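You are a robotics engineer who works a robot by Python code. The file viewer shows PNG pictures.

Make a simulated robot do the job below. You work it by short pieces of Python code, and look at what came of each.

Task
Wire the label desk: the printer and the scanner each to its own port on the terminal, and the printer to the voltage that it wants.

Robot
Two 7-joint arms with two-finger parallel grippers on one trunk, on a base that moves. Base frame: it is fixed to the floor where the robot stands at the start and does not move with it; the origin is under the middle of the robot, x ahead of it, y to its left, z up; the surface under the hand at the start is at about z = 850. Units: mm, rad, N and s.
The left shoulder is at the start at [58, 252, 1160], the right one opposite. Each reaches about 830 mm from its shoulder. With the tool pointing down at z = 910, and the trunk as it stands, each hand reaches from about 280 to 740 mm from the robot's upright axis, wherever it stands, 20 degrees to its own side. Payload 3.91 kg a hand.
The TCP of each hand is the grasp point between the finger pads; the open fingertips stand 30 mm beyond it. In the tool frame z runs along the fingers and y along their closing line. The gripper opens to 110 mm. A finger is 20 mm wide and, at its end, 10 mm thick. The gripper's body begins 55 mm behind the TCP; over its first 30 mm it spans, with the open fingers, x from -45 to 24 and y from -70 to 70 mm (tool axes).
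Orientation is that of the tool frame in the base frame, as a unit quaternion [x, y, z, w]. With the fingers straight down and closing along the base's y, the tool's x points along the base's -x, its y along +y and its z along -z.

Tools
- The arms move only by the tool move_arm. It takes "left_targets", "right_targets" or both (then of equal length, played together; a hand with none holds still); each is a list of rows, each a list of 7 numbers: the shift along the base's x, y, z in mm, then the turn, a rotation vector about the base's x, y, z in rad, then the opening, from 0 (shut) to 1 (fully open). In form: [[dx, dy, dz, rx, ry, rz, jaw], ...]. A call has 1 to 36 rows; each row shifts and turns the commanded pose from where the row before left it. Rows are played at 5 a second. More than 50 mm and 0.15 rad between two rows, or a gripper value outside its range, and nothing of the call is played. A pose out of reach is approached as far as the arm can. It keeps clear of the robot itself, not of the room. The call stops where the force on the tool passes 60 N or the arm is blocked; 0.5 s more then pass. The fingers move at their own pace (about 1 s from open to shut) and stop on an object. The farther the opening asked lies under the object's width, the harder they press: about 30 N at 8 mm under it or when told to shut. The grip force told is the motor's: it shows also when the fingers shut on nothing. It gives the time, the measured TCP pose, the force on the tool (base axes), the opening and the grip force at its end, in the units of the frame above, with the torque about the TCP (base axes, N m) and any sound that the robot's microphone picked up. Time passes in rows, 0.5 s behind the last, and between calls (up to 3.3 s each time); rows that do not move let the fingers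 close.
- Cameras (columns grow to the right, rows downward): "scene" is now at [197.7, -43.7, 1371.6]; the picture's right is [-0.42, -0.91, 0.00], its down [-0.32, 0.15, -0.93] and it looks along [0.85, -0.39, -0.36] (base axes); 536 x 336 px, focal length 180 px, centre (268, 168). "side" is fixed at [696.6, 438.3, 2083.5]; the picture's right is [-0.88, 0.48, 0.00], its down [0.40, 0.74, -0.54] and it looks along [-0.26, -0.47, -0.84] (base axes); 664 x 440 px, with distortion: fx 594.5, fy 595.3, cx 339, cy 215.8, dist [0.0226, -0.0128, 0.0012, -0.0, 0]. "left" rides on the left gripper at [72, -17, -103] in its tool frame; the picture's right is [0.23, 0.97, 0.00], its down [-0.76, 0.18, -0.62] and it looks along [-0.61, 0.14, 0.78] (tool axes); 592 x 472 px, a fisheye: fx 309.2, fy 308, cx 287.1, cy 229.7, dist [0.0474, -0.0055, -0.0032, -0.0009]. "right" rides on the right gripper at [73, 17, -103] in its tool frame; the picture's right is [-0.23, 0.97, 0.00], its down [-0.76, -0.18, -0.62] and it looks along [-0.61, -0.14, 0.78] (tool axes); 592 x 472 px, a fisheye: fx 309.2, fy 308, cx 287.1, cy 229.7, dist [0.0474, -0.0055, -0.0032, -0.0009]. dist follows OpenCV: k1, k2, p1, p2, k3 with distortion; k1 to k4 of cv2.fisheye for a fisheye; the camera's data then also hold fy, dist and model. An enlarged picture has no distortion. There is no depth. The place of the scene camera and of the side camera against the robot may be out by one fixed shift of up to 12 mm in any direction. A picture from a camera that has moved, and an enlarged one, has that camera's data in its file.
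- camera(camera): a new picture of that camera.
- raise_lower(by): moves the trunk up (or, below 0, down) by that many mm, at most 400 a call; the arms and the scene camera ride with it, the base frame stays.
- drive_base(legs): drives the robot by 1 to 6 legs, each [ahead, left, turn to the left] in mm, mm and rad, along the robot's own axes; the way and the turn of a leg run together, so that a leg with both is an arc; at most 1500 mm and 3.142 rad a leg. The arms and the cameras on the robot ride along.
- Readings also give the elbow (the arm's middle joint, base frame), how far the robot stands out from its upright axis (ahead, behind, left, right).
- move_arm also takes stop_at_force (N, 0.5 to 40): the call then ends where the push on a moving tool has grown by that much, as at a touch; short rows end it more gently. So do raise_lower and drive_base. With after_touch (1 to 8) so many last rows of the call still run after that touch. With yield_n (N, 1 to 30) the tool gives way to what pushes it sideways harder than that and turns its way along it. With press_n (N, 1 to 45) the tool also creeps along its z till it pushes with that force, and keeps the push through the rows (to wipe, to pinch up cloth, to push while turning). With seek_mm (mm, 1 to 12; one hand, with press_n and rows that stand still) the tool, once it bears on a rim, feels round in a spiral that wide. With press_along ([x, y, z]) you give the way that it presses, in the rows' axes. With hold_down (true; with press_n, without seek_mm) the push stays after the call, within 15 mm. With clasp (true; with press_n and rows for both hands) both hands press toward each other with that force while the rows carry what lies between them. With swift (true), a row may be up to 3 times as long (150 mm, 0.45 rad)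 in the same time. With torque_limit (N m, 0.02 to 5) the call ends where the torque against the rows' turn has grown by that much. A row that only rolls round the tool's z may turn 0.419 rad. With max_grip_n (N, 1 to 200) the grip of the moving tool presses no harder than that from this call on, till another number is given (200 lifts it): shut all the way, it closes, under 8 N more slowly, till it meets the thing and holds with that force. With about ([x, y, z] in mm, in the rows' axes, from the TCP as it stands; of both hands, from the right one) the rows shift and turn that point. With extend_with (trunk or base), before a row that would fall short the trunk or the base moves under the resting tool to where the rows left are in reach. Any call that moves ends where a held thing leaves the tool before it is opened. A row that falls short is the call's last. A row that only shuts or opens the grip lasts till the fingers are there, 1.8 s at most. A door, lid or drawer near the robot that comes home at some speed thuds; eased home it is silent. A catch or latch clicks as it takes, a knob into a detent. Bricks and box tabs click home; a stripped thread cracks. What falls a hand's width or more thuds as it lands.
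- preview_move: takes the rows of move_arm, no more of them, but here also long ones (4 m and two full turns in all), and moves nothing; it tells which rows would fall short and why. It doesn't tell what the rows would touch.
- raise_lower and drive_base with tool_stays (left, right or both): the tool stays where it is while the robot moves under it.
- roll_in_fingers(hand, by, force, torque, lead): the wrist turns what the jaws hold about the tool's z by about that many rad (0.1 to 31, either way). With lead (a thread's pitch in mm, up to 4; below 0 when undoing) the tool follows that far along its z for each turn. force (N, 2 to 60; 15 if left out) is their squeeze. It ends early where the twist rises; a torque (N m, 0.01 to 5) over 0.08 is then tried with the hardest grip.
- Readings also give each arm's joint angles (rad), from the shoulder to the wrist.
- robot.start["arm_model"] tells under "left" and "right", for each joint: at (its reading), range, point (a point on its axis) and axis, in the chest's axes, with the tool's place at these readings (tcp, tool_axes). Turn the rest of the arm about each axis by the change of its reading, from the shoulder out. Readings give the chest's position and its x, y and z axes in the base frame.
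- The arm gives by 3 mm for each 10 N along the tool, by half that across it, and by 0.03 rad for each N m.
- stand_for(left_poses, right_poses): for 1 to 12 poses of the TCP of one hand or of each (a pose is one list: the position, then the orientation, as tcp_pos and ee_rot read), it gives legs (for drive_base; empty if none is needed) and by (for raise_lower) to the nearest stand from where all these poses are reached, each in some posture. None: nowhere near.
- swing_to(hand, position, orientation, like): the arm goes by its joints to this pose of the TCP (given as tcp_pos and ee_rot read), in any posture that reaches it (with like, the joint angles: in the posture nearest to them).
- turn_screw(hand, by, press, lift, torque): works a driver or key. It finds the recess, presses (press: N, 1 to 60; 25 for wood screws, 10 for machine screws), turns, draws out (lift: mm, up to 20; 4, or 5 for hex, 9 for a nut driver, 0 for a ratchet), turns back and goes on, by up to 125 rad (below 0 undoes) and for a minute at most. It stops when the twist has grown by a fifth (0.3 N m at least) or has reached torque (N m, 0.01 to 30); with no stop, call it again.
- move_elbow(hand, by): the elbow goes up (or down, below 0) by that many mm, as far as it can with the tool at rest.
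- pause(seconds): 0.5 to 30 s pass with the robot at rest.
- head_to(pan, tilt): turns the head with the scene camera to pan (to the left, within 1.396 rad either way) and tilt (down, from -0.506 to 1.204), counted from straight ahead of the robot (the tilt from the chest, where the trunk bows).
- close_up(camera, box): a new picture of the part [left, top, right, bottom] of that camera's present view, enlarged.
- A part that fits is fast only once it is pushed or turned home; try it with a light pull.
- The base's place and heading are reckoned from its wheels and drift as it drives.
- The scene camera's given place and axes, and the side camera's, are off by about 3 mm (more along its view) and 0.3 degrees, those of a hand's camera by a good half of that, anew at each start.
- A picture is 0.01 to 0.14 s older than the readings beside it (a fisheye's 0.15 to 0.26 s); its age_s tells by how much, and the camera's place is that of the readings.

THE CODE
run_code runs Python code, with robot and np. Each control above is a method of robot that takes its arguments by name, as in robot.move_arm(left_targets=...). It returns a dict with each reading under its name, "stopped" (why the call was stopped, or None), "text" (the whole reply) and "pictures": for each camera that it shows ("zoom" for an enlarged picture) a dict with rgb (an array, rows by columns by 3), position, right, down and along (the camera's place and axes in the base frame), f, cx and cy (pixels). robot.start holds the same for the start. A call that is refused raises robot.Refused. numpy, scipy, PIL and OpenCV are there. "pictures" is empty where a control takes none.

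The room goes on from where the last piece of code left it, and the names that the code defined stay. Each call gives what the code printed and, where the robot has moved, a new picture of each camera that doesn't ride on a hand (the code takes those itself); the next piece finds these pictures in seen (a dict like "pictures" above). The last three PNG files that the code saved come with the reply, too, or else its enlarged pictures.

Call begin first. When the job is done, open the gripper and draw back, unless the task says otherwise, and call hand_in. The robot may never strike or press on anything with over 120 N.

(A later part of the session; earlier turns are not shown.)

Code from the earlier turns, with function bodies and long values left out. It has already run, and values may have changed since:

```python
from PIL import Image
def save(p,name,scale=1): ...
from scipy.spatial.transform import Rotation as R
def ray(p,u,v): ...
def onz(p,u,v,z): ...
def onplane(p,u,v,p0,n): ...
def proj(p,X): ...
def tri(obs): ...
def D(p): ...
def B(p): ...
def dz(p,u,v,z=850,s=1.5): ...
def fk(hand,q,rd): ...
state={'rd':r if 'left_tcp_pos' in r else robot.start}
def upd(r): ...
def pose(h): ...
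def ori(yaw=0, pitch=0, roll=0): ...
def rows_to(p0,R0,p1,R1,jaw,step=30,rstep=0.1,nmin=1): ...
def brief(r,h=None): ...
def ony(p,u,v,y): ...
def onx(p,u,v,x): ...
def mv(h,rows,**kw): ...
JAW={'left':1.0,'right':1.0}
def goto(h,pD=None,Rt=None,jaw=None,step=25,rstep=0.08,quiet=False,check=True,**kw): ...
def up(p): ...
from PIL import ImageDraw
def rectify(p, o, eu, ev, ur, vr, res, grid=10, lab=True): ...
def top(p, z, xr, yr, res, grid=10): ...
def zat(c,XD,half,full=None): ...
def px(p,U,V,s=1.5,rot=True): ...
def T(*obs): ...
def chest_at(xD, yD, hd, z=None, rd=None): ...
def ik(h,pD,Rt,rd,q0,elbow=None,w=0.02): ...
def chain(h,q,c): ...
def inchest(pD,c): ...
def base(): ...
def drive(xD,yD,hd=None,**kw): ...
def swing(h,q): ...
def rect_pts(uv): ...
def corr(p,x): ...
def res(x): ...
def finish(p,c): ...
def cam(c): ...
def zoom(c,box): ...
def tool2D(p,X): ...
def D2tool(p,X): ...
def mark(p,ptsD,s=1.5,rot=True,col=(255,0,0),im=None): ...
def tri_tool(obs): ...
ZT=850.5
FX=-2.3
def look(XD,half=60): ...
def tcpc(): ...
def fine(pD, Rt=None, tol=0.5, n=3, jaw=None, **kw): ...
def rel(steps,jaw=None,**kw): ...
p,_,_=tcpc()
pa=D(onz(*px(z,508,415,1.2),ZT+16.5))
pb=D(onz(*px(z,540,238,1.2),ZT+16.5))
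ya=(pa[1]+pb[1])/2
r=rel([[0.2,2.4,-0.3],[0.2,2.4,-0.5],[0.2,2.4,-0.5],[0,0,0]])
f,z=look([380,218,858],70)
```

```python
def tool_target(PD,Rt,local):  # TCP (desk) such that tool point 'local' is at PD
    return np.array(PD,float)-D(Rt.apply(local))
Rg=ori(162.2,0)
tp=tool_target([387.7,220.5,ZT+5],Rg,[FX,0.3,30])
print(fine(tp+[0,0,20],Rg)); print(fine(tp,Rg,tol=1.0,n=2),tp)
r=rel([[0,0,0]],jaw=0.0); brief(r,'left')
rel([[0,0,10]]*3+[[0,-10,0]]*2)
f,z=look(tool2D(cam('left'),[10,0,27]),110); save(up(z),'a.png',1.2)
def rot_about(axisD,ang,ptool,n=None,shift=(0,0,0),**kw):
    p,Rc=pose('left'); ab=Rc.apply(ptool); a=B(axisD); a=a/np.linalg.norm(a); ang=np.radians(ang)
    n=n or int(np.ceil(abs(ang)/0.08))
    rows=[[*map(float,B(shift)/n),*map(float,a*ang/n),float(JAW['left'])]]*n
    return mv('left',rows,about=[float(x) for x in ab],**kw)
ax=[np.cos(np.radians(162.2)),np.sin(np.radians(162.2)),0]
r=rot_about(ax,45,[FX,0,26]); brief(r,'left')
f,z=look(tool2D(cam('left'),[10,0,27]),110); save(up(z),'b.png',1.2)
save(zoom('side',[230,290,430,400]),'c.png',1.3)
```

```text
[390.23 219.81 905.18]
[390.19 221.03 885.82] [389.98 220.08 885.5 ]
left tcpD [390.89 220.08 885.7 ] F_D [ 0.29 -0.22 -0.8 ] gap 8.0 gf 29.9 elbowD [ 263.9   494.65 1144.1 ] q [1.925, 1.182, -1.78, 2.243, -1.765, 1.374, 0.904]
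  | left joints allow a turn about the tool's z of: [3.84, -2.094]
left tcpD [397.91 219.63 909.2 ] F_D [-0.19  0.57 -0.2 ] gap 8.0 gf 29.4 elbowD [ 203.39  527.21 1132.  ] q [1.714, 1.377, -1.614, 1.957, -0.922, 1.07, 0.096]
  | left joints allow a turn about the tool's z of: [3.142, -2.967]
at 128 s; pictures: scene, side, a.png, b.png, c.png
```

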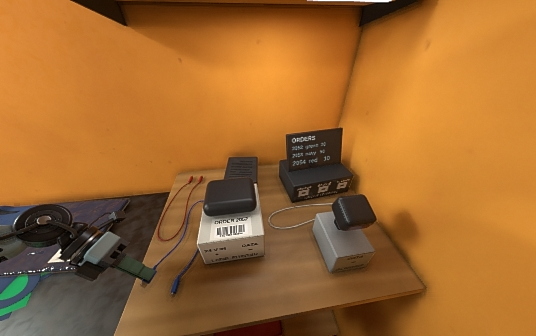

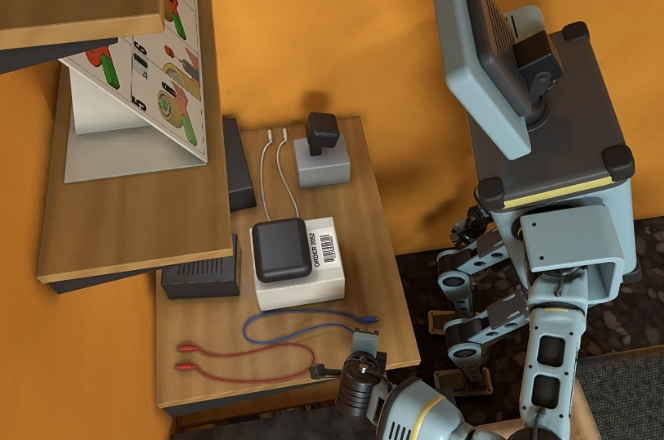

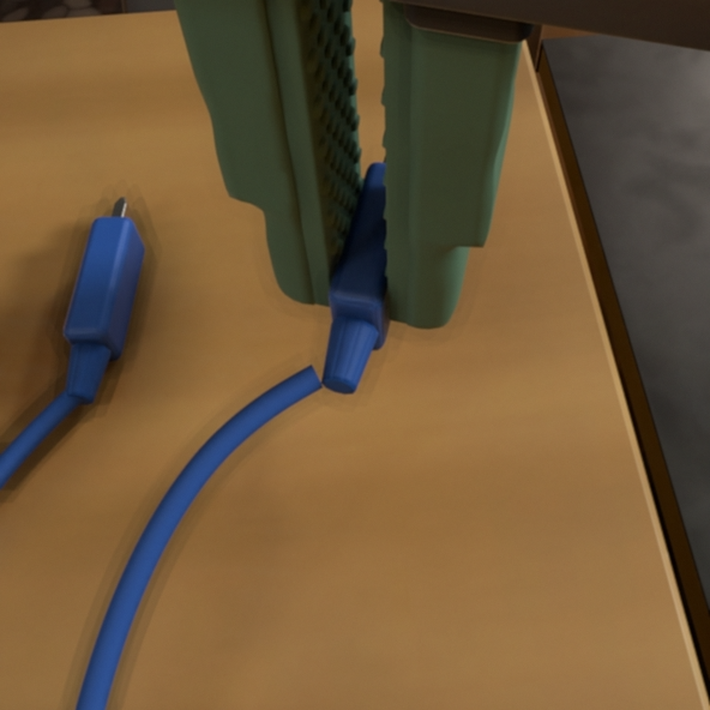

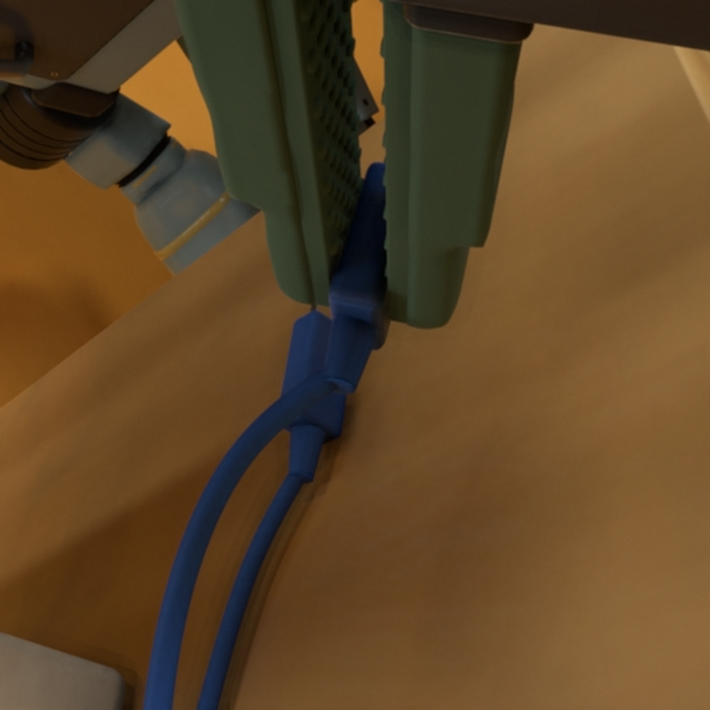

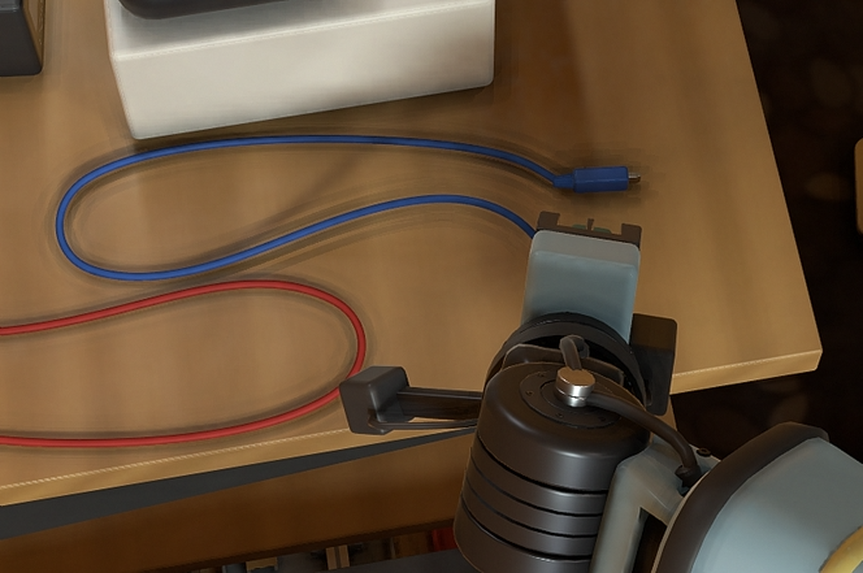

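```python
r=rot_about(ax,10,[FX,0,26])
r=rel([[0,0,-2]]*18,stop_at_force=2.5); brief(r,'left')
f=cam('left'); print('tip',tool2D(f,[FX,0,30]))
r=rel([[0,0,2]],jaw=0.0)
for j,dzz in [(0.12,2.5),(0.2,3.6)]:
    r=rel([[0,0,dzz],[0,0,0]],jaw=j); brief(r,'left')
    f,z=look(tool2D(cam('left'),[10,0,27]),110); save(up(z),'a.png' if j<0.15 else 'b.png',1.2)
```

```text
left tcpD [397.06 222.72 879.1 ] F_D [0.34 0.54 0.2 ] gap 8.0 gf 30.3 elbowD [ 210.42  522.74 1119.7 ] q [1.66, 1.339, -1.703, 1.827, -0.689, 1.044, -0.182]
STOPPED stopped in row 15 (left hand): the force on the tool changed by as much as was asked; the commanded pose now lies on the row's line, as far along as the tool got
  | left joints allow a turn about the tool's z of: [2.793, -3.316]
  | stopped in row 15 (left hand): the force on the tool changed by as much as was asked; the commanded pose now lies on the row's line, as far along as the tool got
tip [386.36 200.25 861.18]
left tcpD [395.64 222.87 882.8 ] F_D [-0.73 -0.04  0.4 ] gap 13.1 gf 0.1 elbowD [ 208.06  521.62 1120.2 ] q [1.665, 1.346, -1.698, 1.834, -0.691, 1.051, -0.173]
  | left joints allow a turn about the tool's z of: [2.793, -3.316]
left tcpD [398.61 223.15 886.3 ] F_D [0.6  0.42 0.2 ] gap 21.8 gf 0.0 elbowD [ 208.73  520.89 1122.4 ] q [1.67, 1.347, -1.695, 1.836, -0.693, 1.056, -0.164]
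  | left joints allow a turn about the tool's z of: [2.793, -3.316]
at 134 s; pictures: scene, side, a.png, b.png
```

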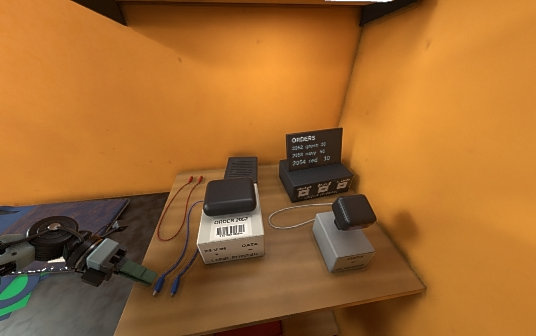

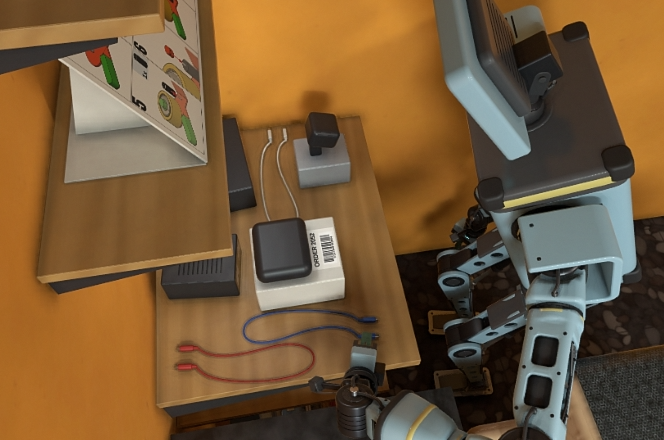

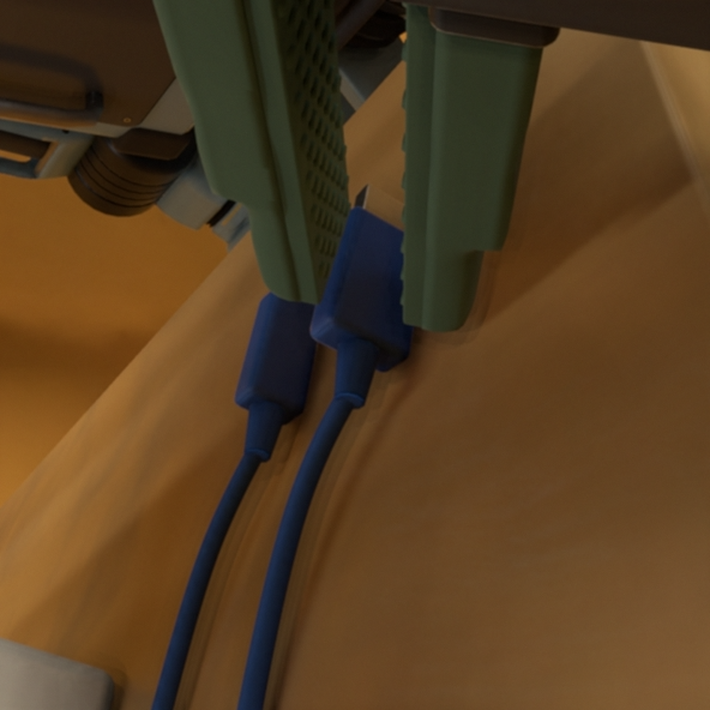

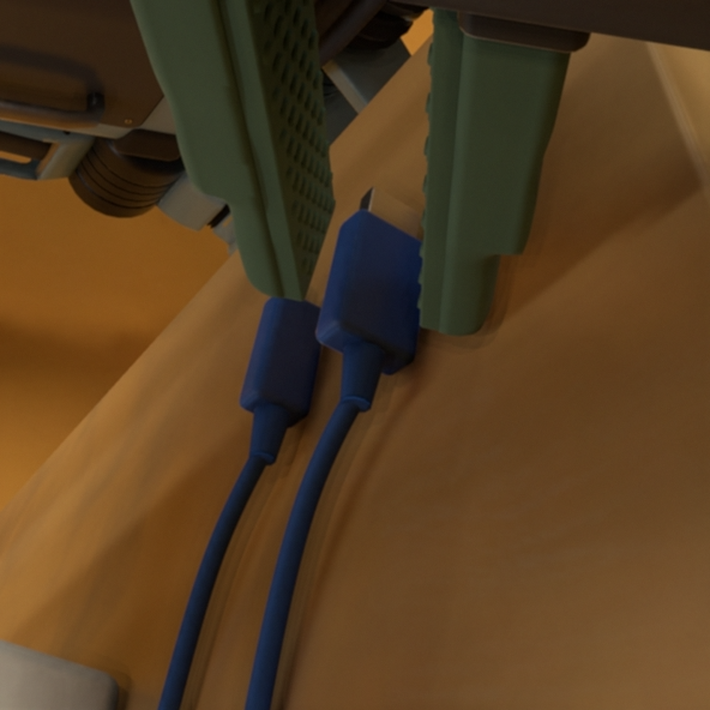

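```python
p,Rc=pose('left'); tz=D(Rc.apply([0,0,1]))
rel([list(-tz*10+[0,0,2])]*3+[[0,0,15]]*2)
goto('left',[385,185,945],ori(178,0),jaw=0.3,quiet=True)
f,z=look([385,195,858],110); save(up(z),'a.png',1.2)
save(top(z,ZT+13,(330,430),(130,270),7),'b.png')
save(top(f,ZT,(300,520),(100,300),4,20),'c.png')
```

```text
at 139 s; pictures: scene, side, a.png, b.png, c.png
```

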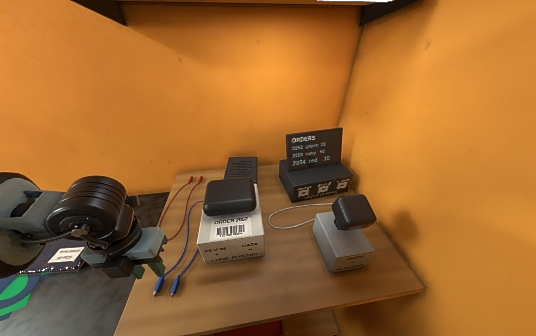

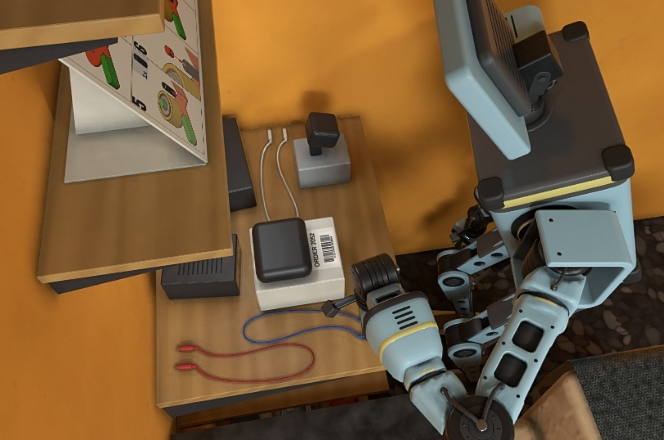

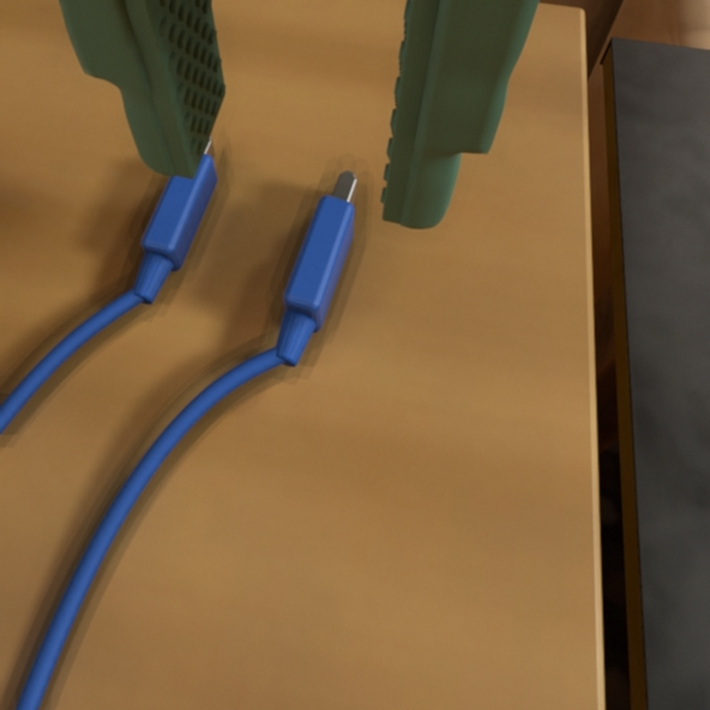

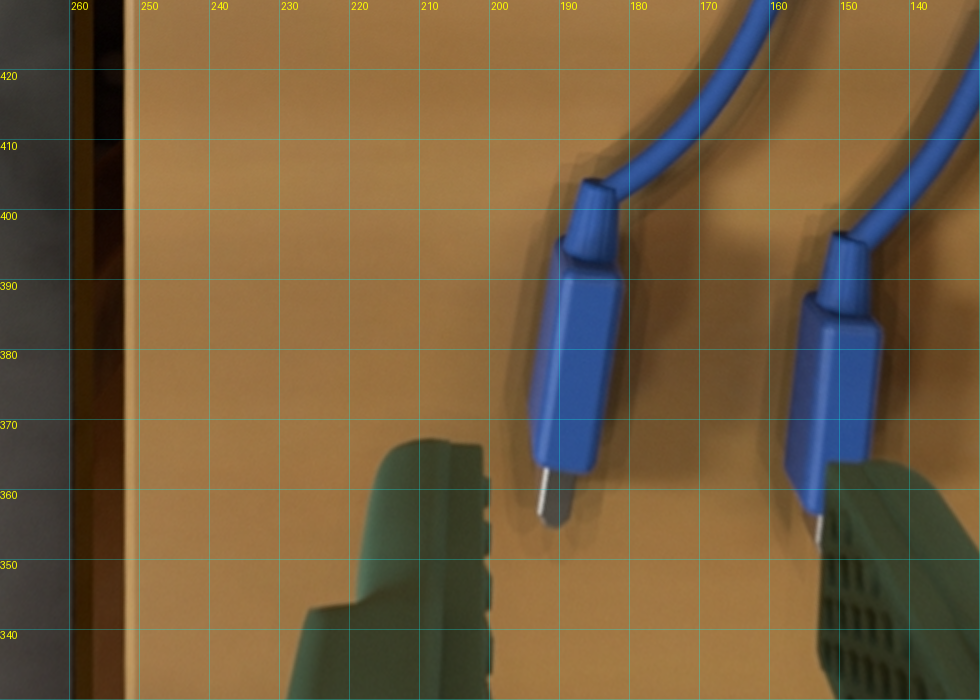

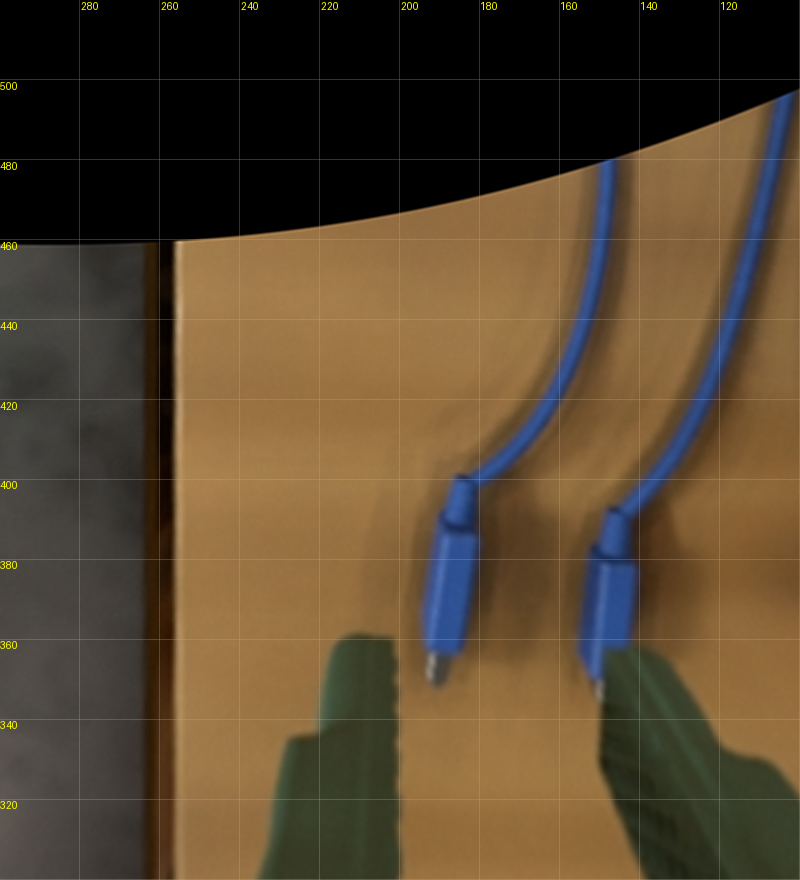

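```python
def side_ori(head,pitch=0):
    # tool horizontal; plug tip heading 'head'; fingers point to the kink side
    return R.from_rotvec(B([np.cos(np.radians(head)),np.sin(np.radians(head)),0])*np.pi/2)*ori(head,pitch)
Rs=side_ori(180); print([D(Rs.apply(v)) for v in np.eye(3)])
q,e,pts=ik('left',[420,285,857],Rs,state['rd'],np.array([1.66,1.339,-1.703,1.827,-0.689,1.044,-0.182])); print(q,e,pts)
goto('left',[372,142,925],ori(175,0),jaw=0.3,quiet=True)
f,z=look([372,150,858],60); save(up(z),'a.png',1.2)
save(top(z,ZT+13,(340,410),(120,190),11),'b.png')
```

```text
[array([ 1., -0., -0.]), array([ 0., -0.,  1.]), array([-0., -1., -0.])]
[ 1.26  1.28 -1.6   1.41  0.11  1.34 -0.79] 0.0008668650936876329 [[  60.74  151.27 1158.21]
 [  70.3   220.61 1158.22]
 [ 104.43  312.38 1138.7 ]
 [ 203.03  515.17 1072.84]
 [ 277.23  522.05 1002.07]
 [ 420.01  474.98  856.91]
 [ 420.02  419.98  856.95]]
at 140 s; pictures: scene, side, a.png, b.png
```

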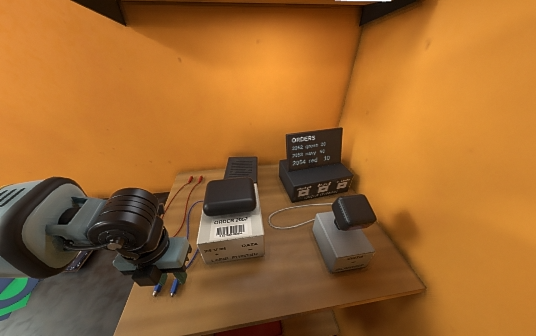

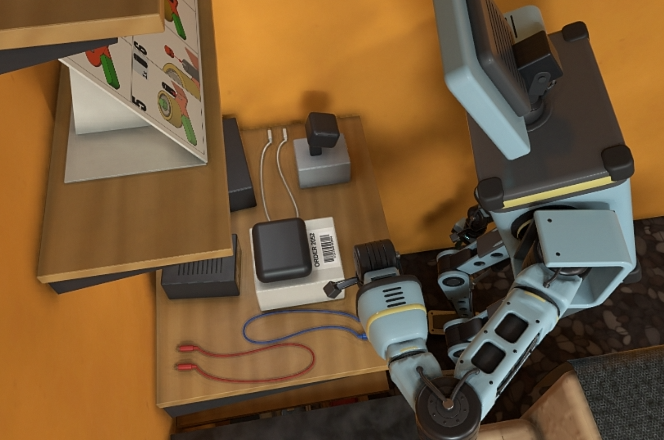

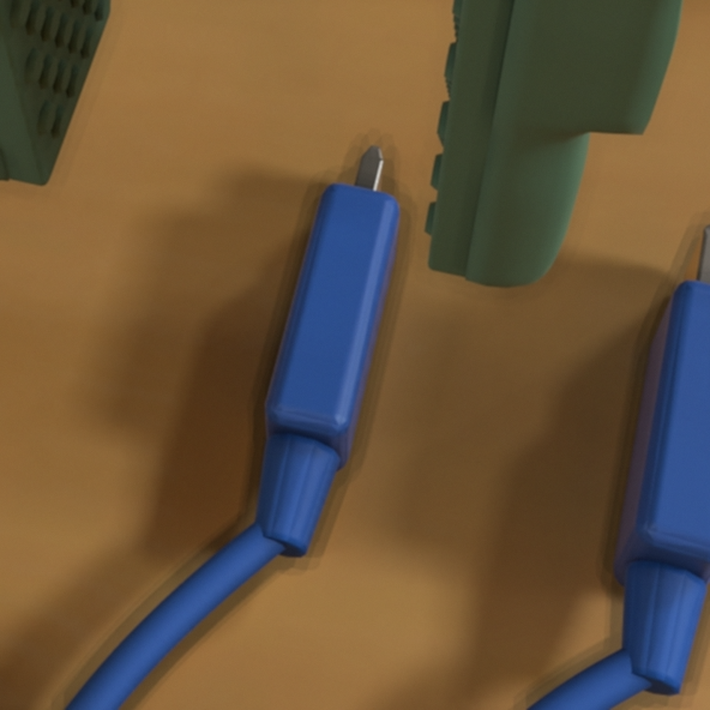

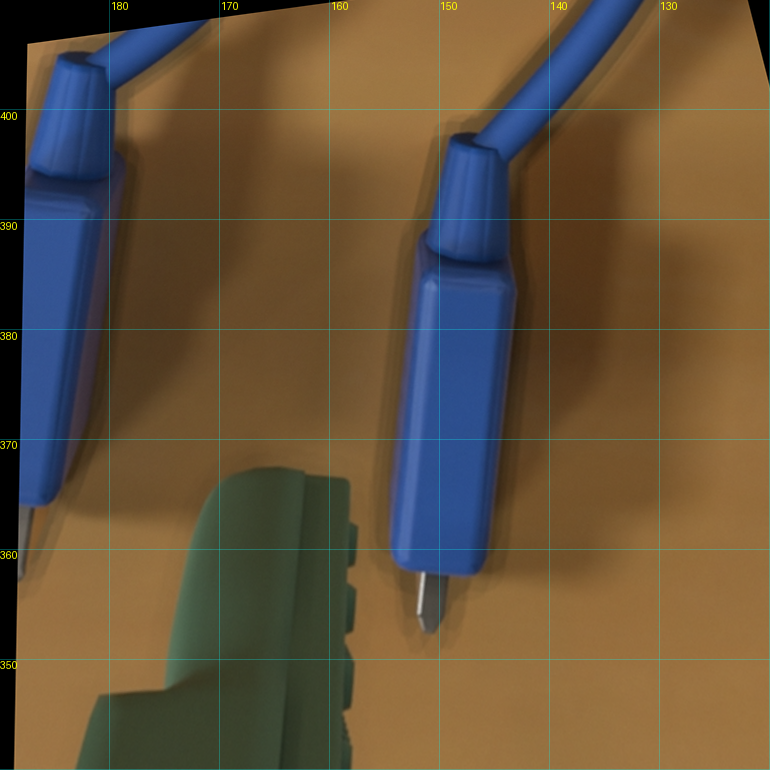

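```python
def pick_top(c,head,tipz=3.5,jaw=0.2,pitch=0):
    Rg=ori(head,pitch); tp=tool_target([c[0],c[1],ZT+tipz+10*abs(np.sin(np.radians(pitch)))],Rg,[FX,0.3,30])
    rel([[0,0,0]],jaw=jaw)
    fine(tp+[0,0,20],Rg,tol=0.8,n=2); p=fine(tp,Rg,tol=1.0,n=2); print('at',p,'aim',tp)
    r=rel([[0,0,0]],jaw=0.0); brief(r,'left'); return r
def inhand(name,half=90,s=1.2):
    f=cam('left'); z=zat('left',tool2D(f,[5,0,27]),half,f); save(up(z),name,s); return f,z
pick_top((371.8,148.9),174.2)
rel([[0,0,10]]*3)
Rg=ori(178,0)
goto('left',tool_target([415,245,ZT+33],Rg,[FX,0.3,30]),Rg,step=10)
goto('left',tool_target([415,256,ZT+10],Rg,[FX,0.3,30]),Rg,step=8)
f,z=inhand('a.png',110)
save(top(z,ZT,(370,470),(200,290),8),'b.png')
save(zoom('side',[230,290,430,400]),'c.png',1.3)
print(tool2D(f,[FX,0.3,30]))
```

```text
at [373.56 150.13 884.97] aim [374.12 148.97 884.  ]
left tcpD [373.85 149.45 883.  ] F_D [-0.64  0.31  0.8 ] gap 7.8 gf 30.3 elbowD [ 315.24  446.27 1133.1 ] q [1.906, 0.969, -1.768, 2.272, -1.789, 1.398, 1.368]
  | left joints allow a turn about the tool's z of: [4.363, -1.571]
left tcpD [416.87 244.83 912.2 ] F_D [-0.18 -0.7  -0.4 ] gap 7.8 gf 30.4 elbowD [ 248.09  502.56 1148.2 ] q [1.97, 1.225, -1.724, 2.169, -1.682, 1.426, 1.056]
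  | left joints allow a turn about the tool's z of: [4.014, -1.92]
left tcpD [418.23 256.29 890.3 ] F_D [-0.82  0.25  0.5 ] gap 7.8 gf 30.1 elbowD [ 246.36  505.13 1143.1 ] q [1.923, 1.243, -1.744, 2.147, -1.73, 1.379, 1.023]
  | left joints allow a turn about the tool's z of: [4.014, -1.92]
[413.9  257.18 860.34]
at 148 s; pictures: scene, side, a.png, b.png, c.png
```

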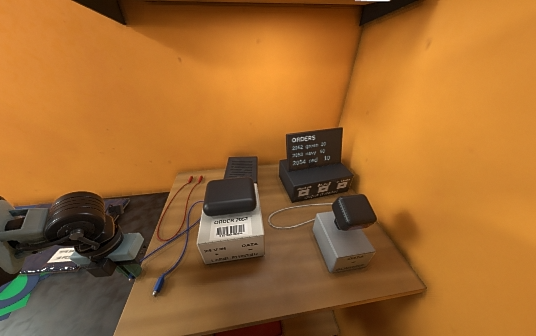

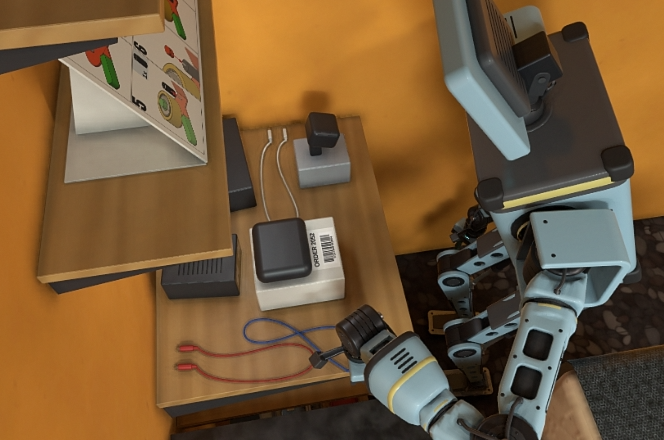

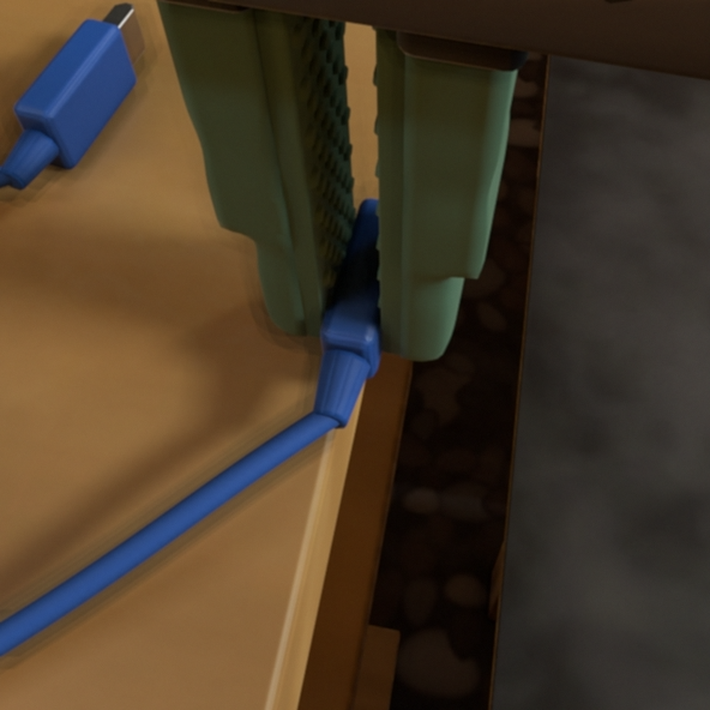

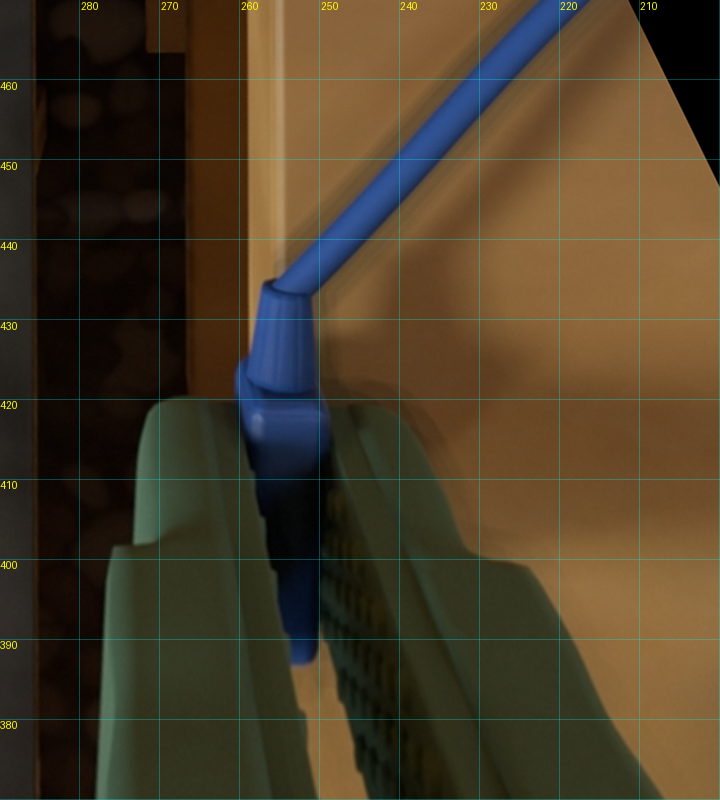

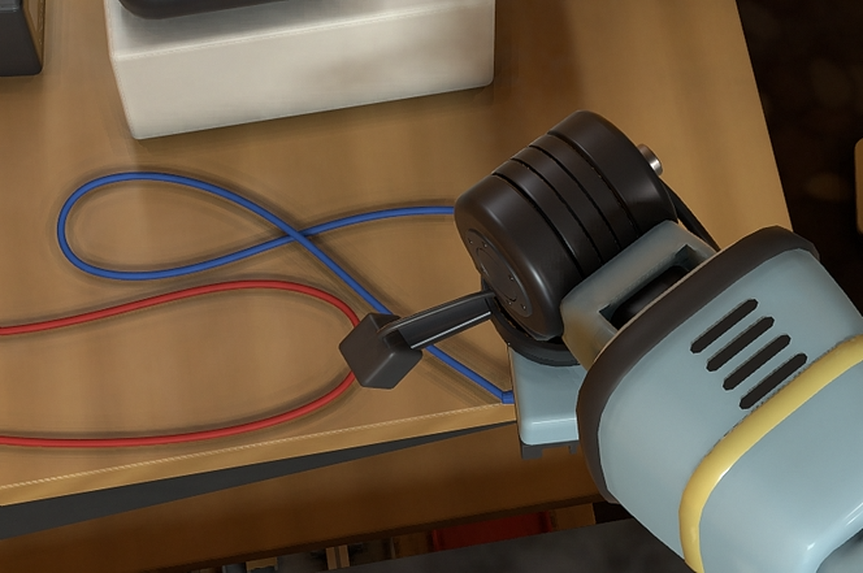

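```python
Rg=ori(176,0)
print(fine(tool_target([415,257.5,ZT+6],Rg,[FX,0.3,30]),Rg))
r=rel([[0,0,-1]]*6,stop_at_force=1.5); brief(r,'left'); f=cam('left'); print(tool2D(f,[FX,0.3,30]))
rel([[0,0,0]],jaw=0.12); rel([[0,0,0]],jaw=0.18)
rel([[0,0,8]]*4)
goto('left',[418,245,925],ori(178,0),jaw=0.4,quiet=True)
f,z=look([415,256,857],70); save(up(z),'a.png',1.2)
save(top(z,ZT+13,(380,450),(225,285),11),'b.png')
```

```text
[417.41 257.21 887.09]
left tcpD [417.98 256.1  882.8 ] F_D [ 0.19 -0.57 -0.2 ] gap 7.8 gf 30.2 elbowD [ 247.26  500.05 1141.8 ] q [1.909, 1.236, -1.745, 2.136, -1.737, 1.37, 0.993]
STOPPED stopped in row 6 (left hand): the force on the tool changed by as much as was asked; the commanded pose now lies on the row's line, as far along as the tool got
  | left joints allow a turn about the tool's z of: [4.014, -1.92]
  | stopped in row 6 (left hand): the force on the tool changed by as much as was asked; the commanded pose now lies on the row's line, as far along as the tool got
[415.11 257.51 853.73]
at 155 s; pictures: scene, side, a.png, b.png
```

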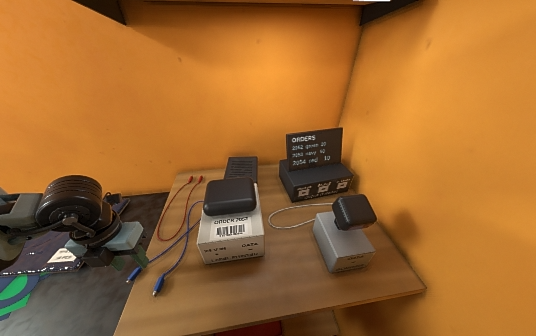

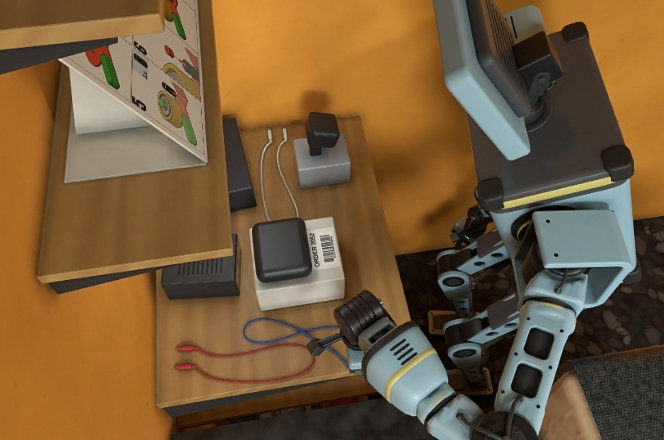

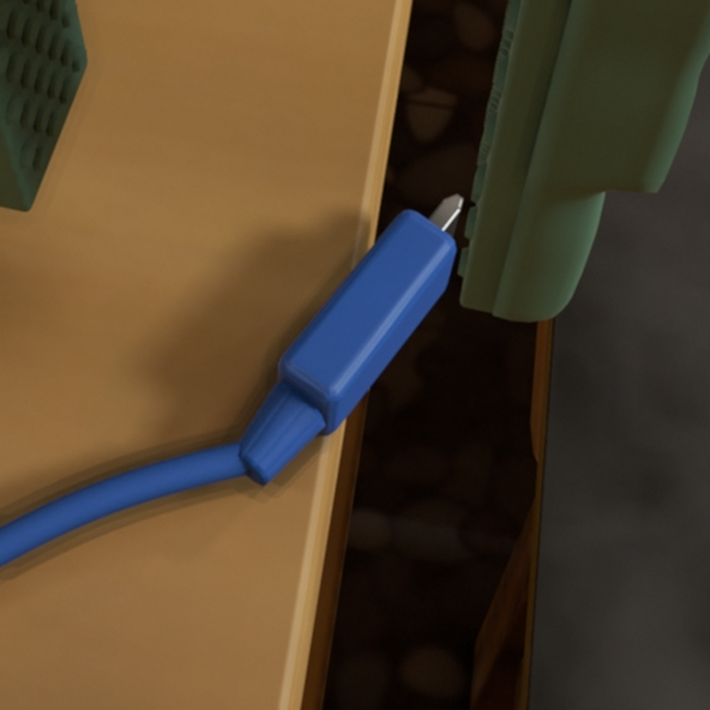

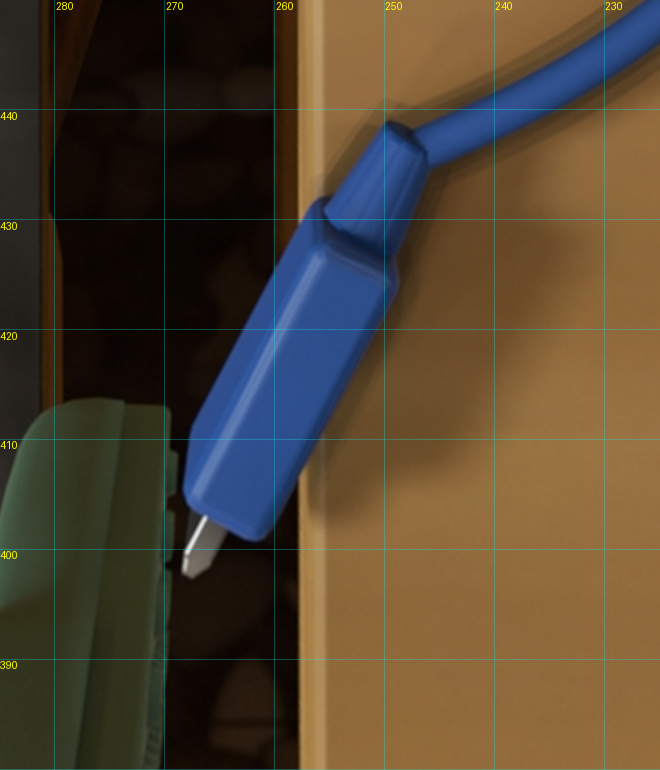

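```python
zTop=z
Rs=side_ori(168)
goto('left',[420,300,935],R.from_rotvec(B([np.cos(np.radians(168)),np.sin(np.radians(168)),0])*np.pi/4)*ori(168),jaw=0.3,quiet=True)
goto('left',[422,315,900],Rs)
f1,z1_=look([415,260,857],60); save(up(z1_),'a.png',1.2)
goto('left',[422,315,860],Rs,stop_at_force=5)
f2,z2_=look([415,260,857],60); save(up(z2_),'b.png',1.2)
```

```text
left tcpD [420.75 315.61 900.9 ] F_D [ 0.51 -0.57  0.6 ] gap 32.9 gf 0.1 elbowD [ 215.72  513.14 1090.7 ] q [1.459, 1.276, -1.698, 1.302, -0.009, 1.604, -0.67]
  | left joints allow a turn about the tool's z of: [2.443, -3.84]
left tcpD [422.12 315.33 861.3 ] F_D [-0.88 -0.2   1.1 ] gap 32.9 gf 0.0 elbowD [ 234.34  497.32 1069.  ] q [1.421, 1.18, -1.761, 1.171, 0.021, 1.641, -0.754]
  | left joints allow a turn about the tool's z of: [2.443, -4.014]
at 162 s; pictures: scene, side, a.png, b.png
```

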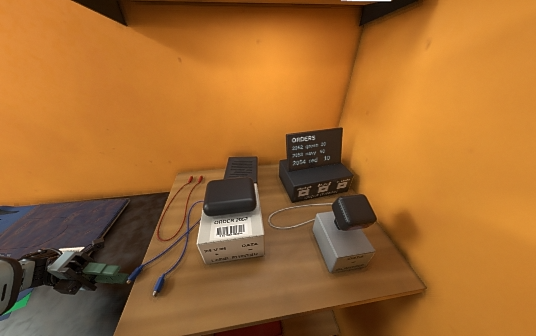

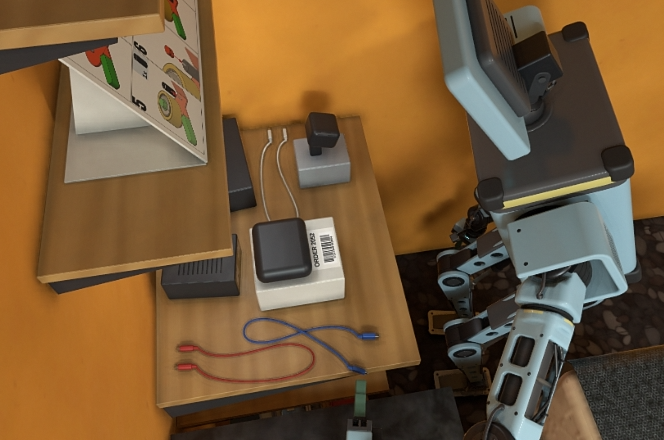

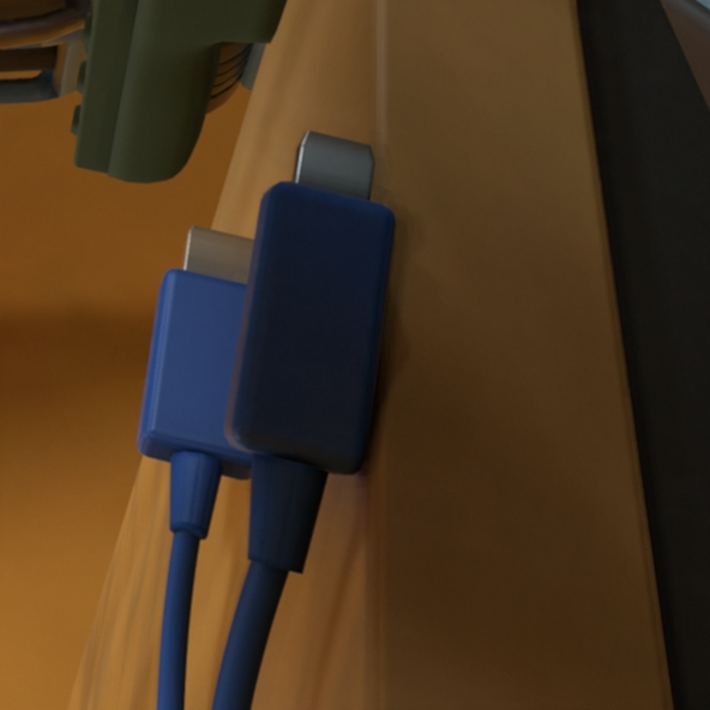

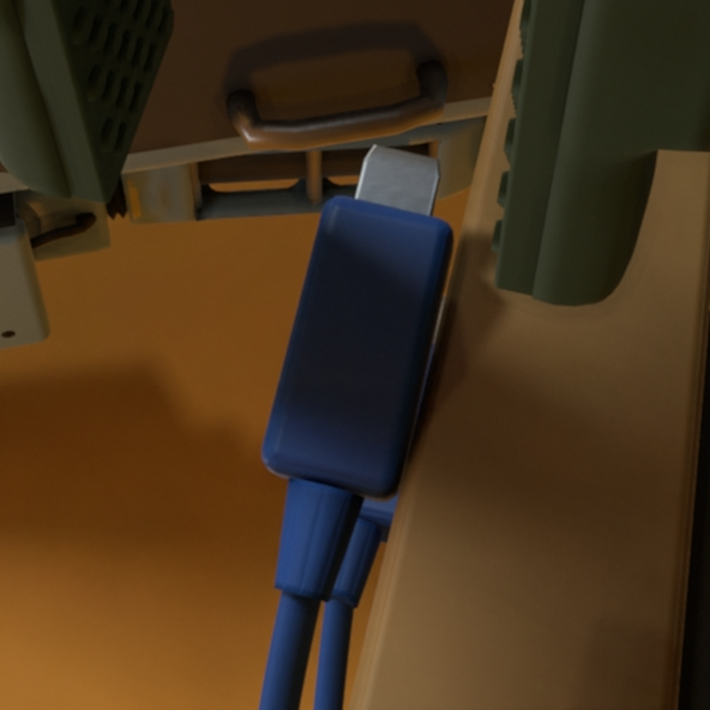

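```python
s=1.2
print('tip top',T(px(zTop,459,197,s),px(z1_,309,132,s),px(z2_,374,146,s)))
print('relief end',T(px(zTop,255,465,s),px(z1_,276,567,s),px(z2_,303,594,s)))
def box_edges(c,ax,dims):
    c=np.array(c,float); E=[]
    for k in range(3):
        i,j=[m for m in range(3) if m!=k]
        for a in (-1,1):
            for b in (-1,1):
                o=c+a*ax[i]*dims[i]/2+b*ax[j]*dims[j]/2
                E.append((o-ax[k]*dims[k]/2,o+ax[k]*dims[k]/2))
    return E
PL={'C':dict(body=(28,13,8.6),blade=(6.6,8.3,2.5)),'A':dict(body=(28,17,8.6),blade=(9,12,4.5))}
def plug_edges(kind,c,t,w):
    t=np.array(t,float);t/=np.linalg.norm(t); w=np.array(w,float); w=w-t*(w@t); w/=np.linalg.norm(w); n=np.cross(t,w); d=PL[kind]
    return box_edges(c,[t,w,n],d['body'])+box_edges(np.array(c)+t*(d['body'][0]+d['blade'][0])/2,[t,w,n],d['blade'])
def draw_edges(p,E,s=1.2,col=(255,60,60),im=None):
    if im is None:
        im=Image.fromarray(up(p)); im=im.resize((int(im.width*s),int(im.height*s)),Image.LANCZOS)
    d=ImageDraw.Draw(im); H,W=p['rgb'].shape[:2]
    for a,b in E:
        uv=proj(p,np.array([B(a),B(b)])); uv=np.c_[W-1-uv[:,0],H-1-uv[:,1]]; uv=(uv+.5)*s-.5
        d.line([tuple(uv[0]),tuple(uv[1])],fill=col)
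    return im
hd=np.radians(154); t=[np.cos(hd),np.sin(hd),0]
E=plug_edges('C',[415,259,857.2],t,[0,-0.1,1])+[(np.array([380,256.3,ZT]),np.array([460,256.3,ZT]))]
np.hstack
for zz,n in [(zTop,'a.png'),(z1_,'b.png'),(z2_,'c.png')]: draw_edges(zz,E).save(n)
```

```text
tip top (array([396.42, 267.37, 859.64]), [0.93, 0.69, 0.73])
relief end (array([436.02, 247.12, 857.48]), [1.23, 1.09, 1.12])
at 162 s; pictures: a.png, b.png, c.png
```

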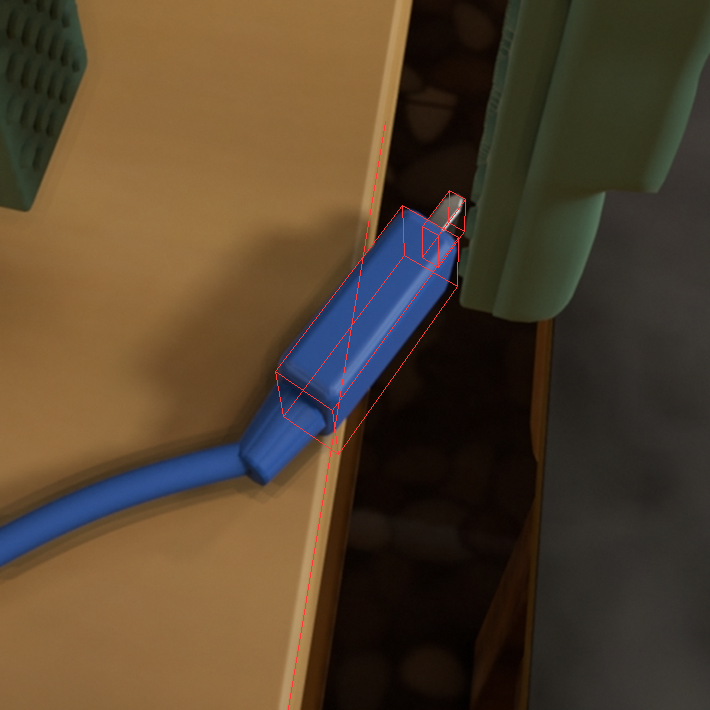

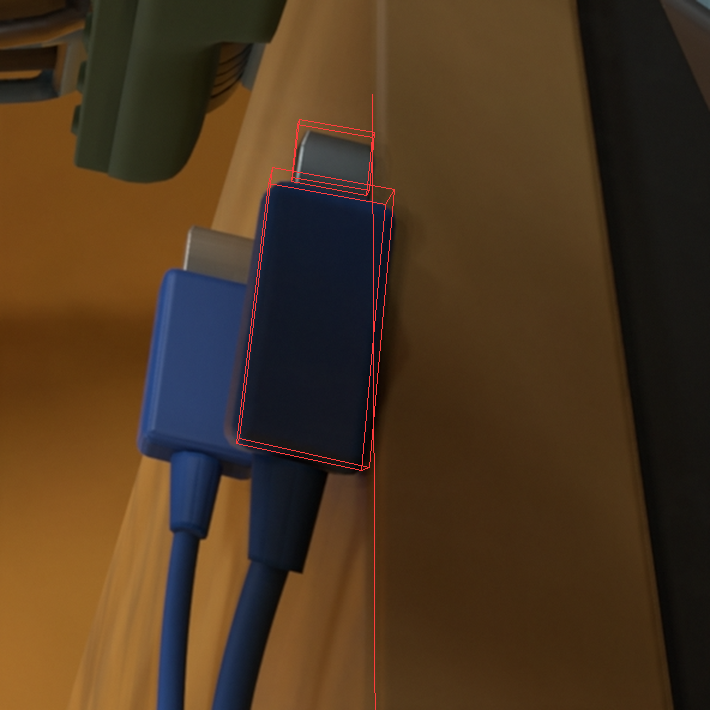

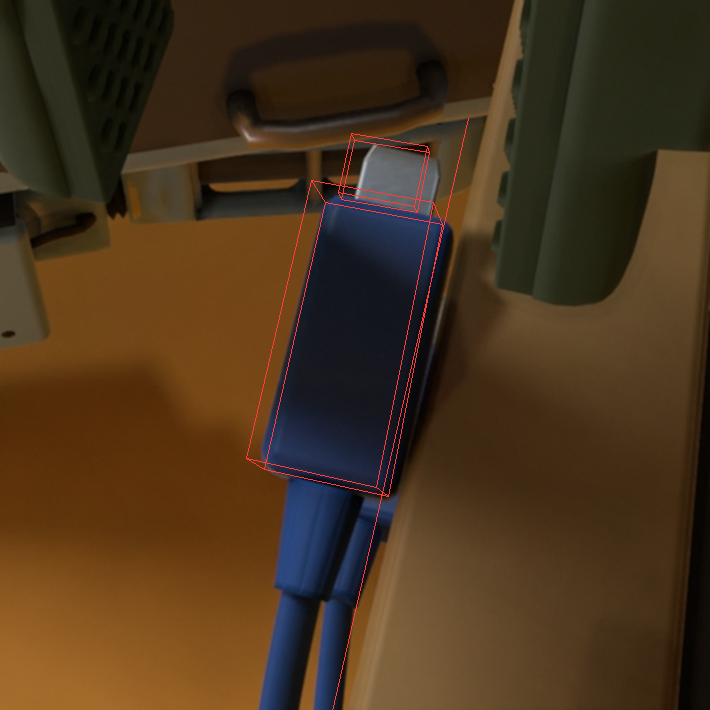

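```python
Rs=side_ori(173)
rel([[0,0,0]],jaw=0.19)
tp=tool_target([414.3,258,857],Rs,[FX,0.3,30]); tz=D(Rs.apply([0,0,1]))
print(fine(tp-tz*16,Rs),tp-tz*16)
print(fine(tp-tz*4,Rs,stop_at_force=3),tp-tz*4)
r=rel([list(tz*1.0)]*7,stop_at_force=1.5); brief(r,'left')
f,z=inhand('a.png',60); print(tool2D(f,[FX,0.3,30]),tool2D(f,[FX+10,0.3,30]))
save(zoom('side',[330,345,400,400]),'b.png',1.2)
```

```text
[423.36 302.68 855.5 ] [422.19 303.38 856.7 ]
[420.36 292.32 857.03] [420.73 291.47 856.7 ]
left tcpD [420.33 286.6  857.2 ] F_D [ 0.12  0.89 -0.5 ] gap 20.9 gf 0.1 elbowD [ 225.45  501.68 1072.8 ] q [1.386, 1.213, -1.733, 1.309, 0.065, 1.473, -0.78]
STOPPED stopped in row 7 (left hand): the force on the tool changed by as much as was asked; the commanded pose now lies on the row's line, as far along as the tool got
  | left joints allow a turn about the tool's z of: [2.269, -4.014]
  | stopped in row 7 (left hand): the force on the tool changed by as much as was asked; the commanded pose now lies on the row's line, as far along as the tool got
[414.4  255.37 859.01] [424.32 254.11 859.07]
at 169 s; pictures: scene, side, a.png, b.png
```

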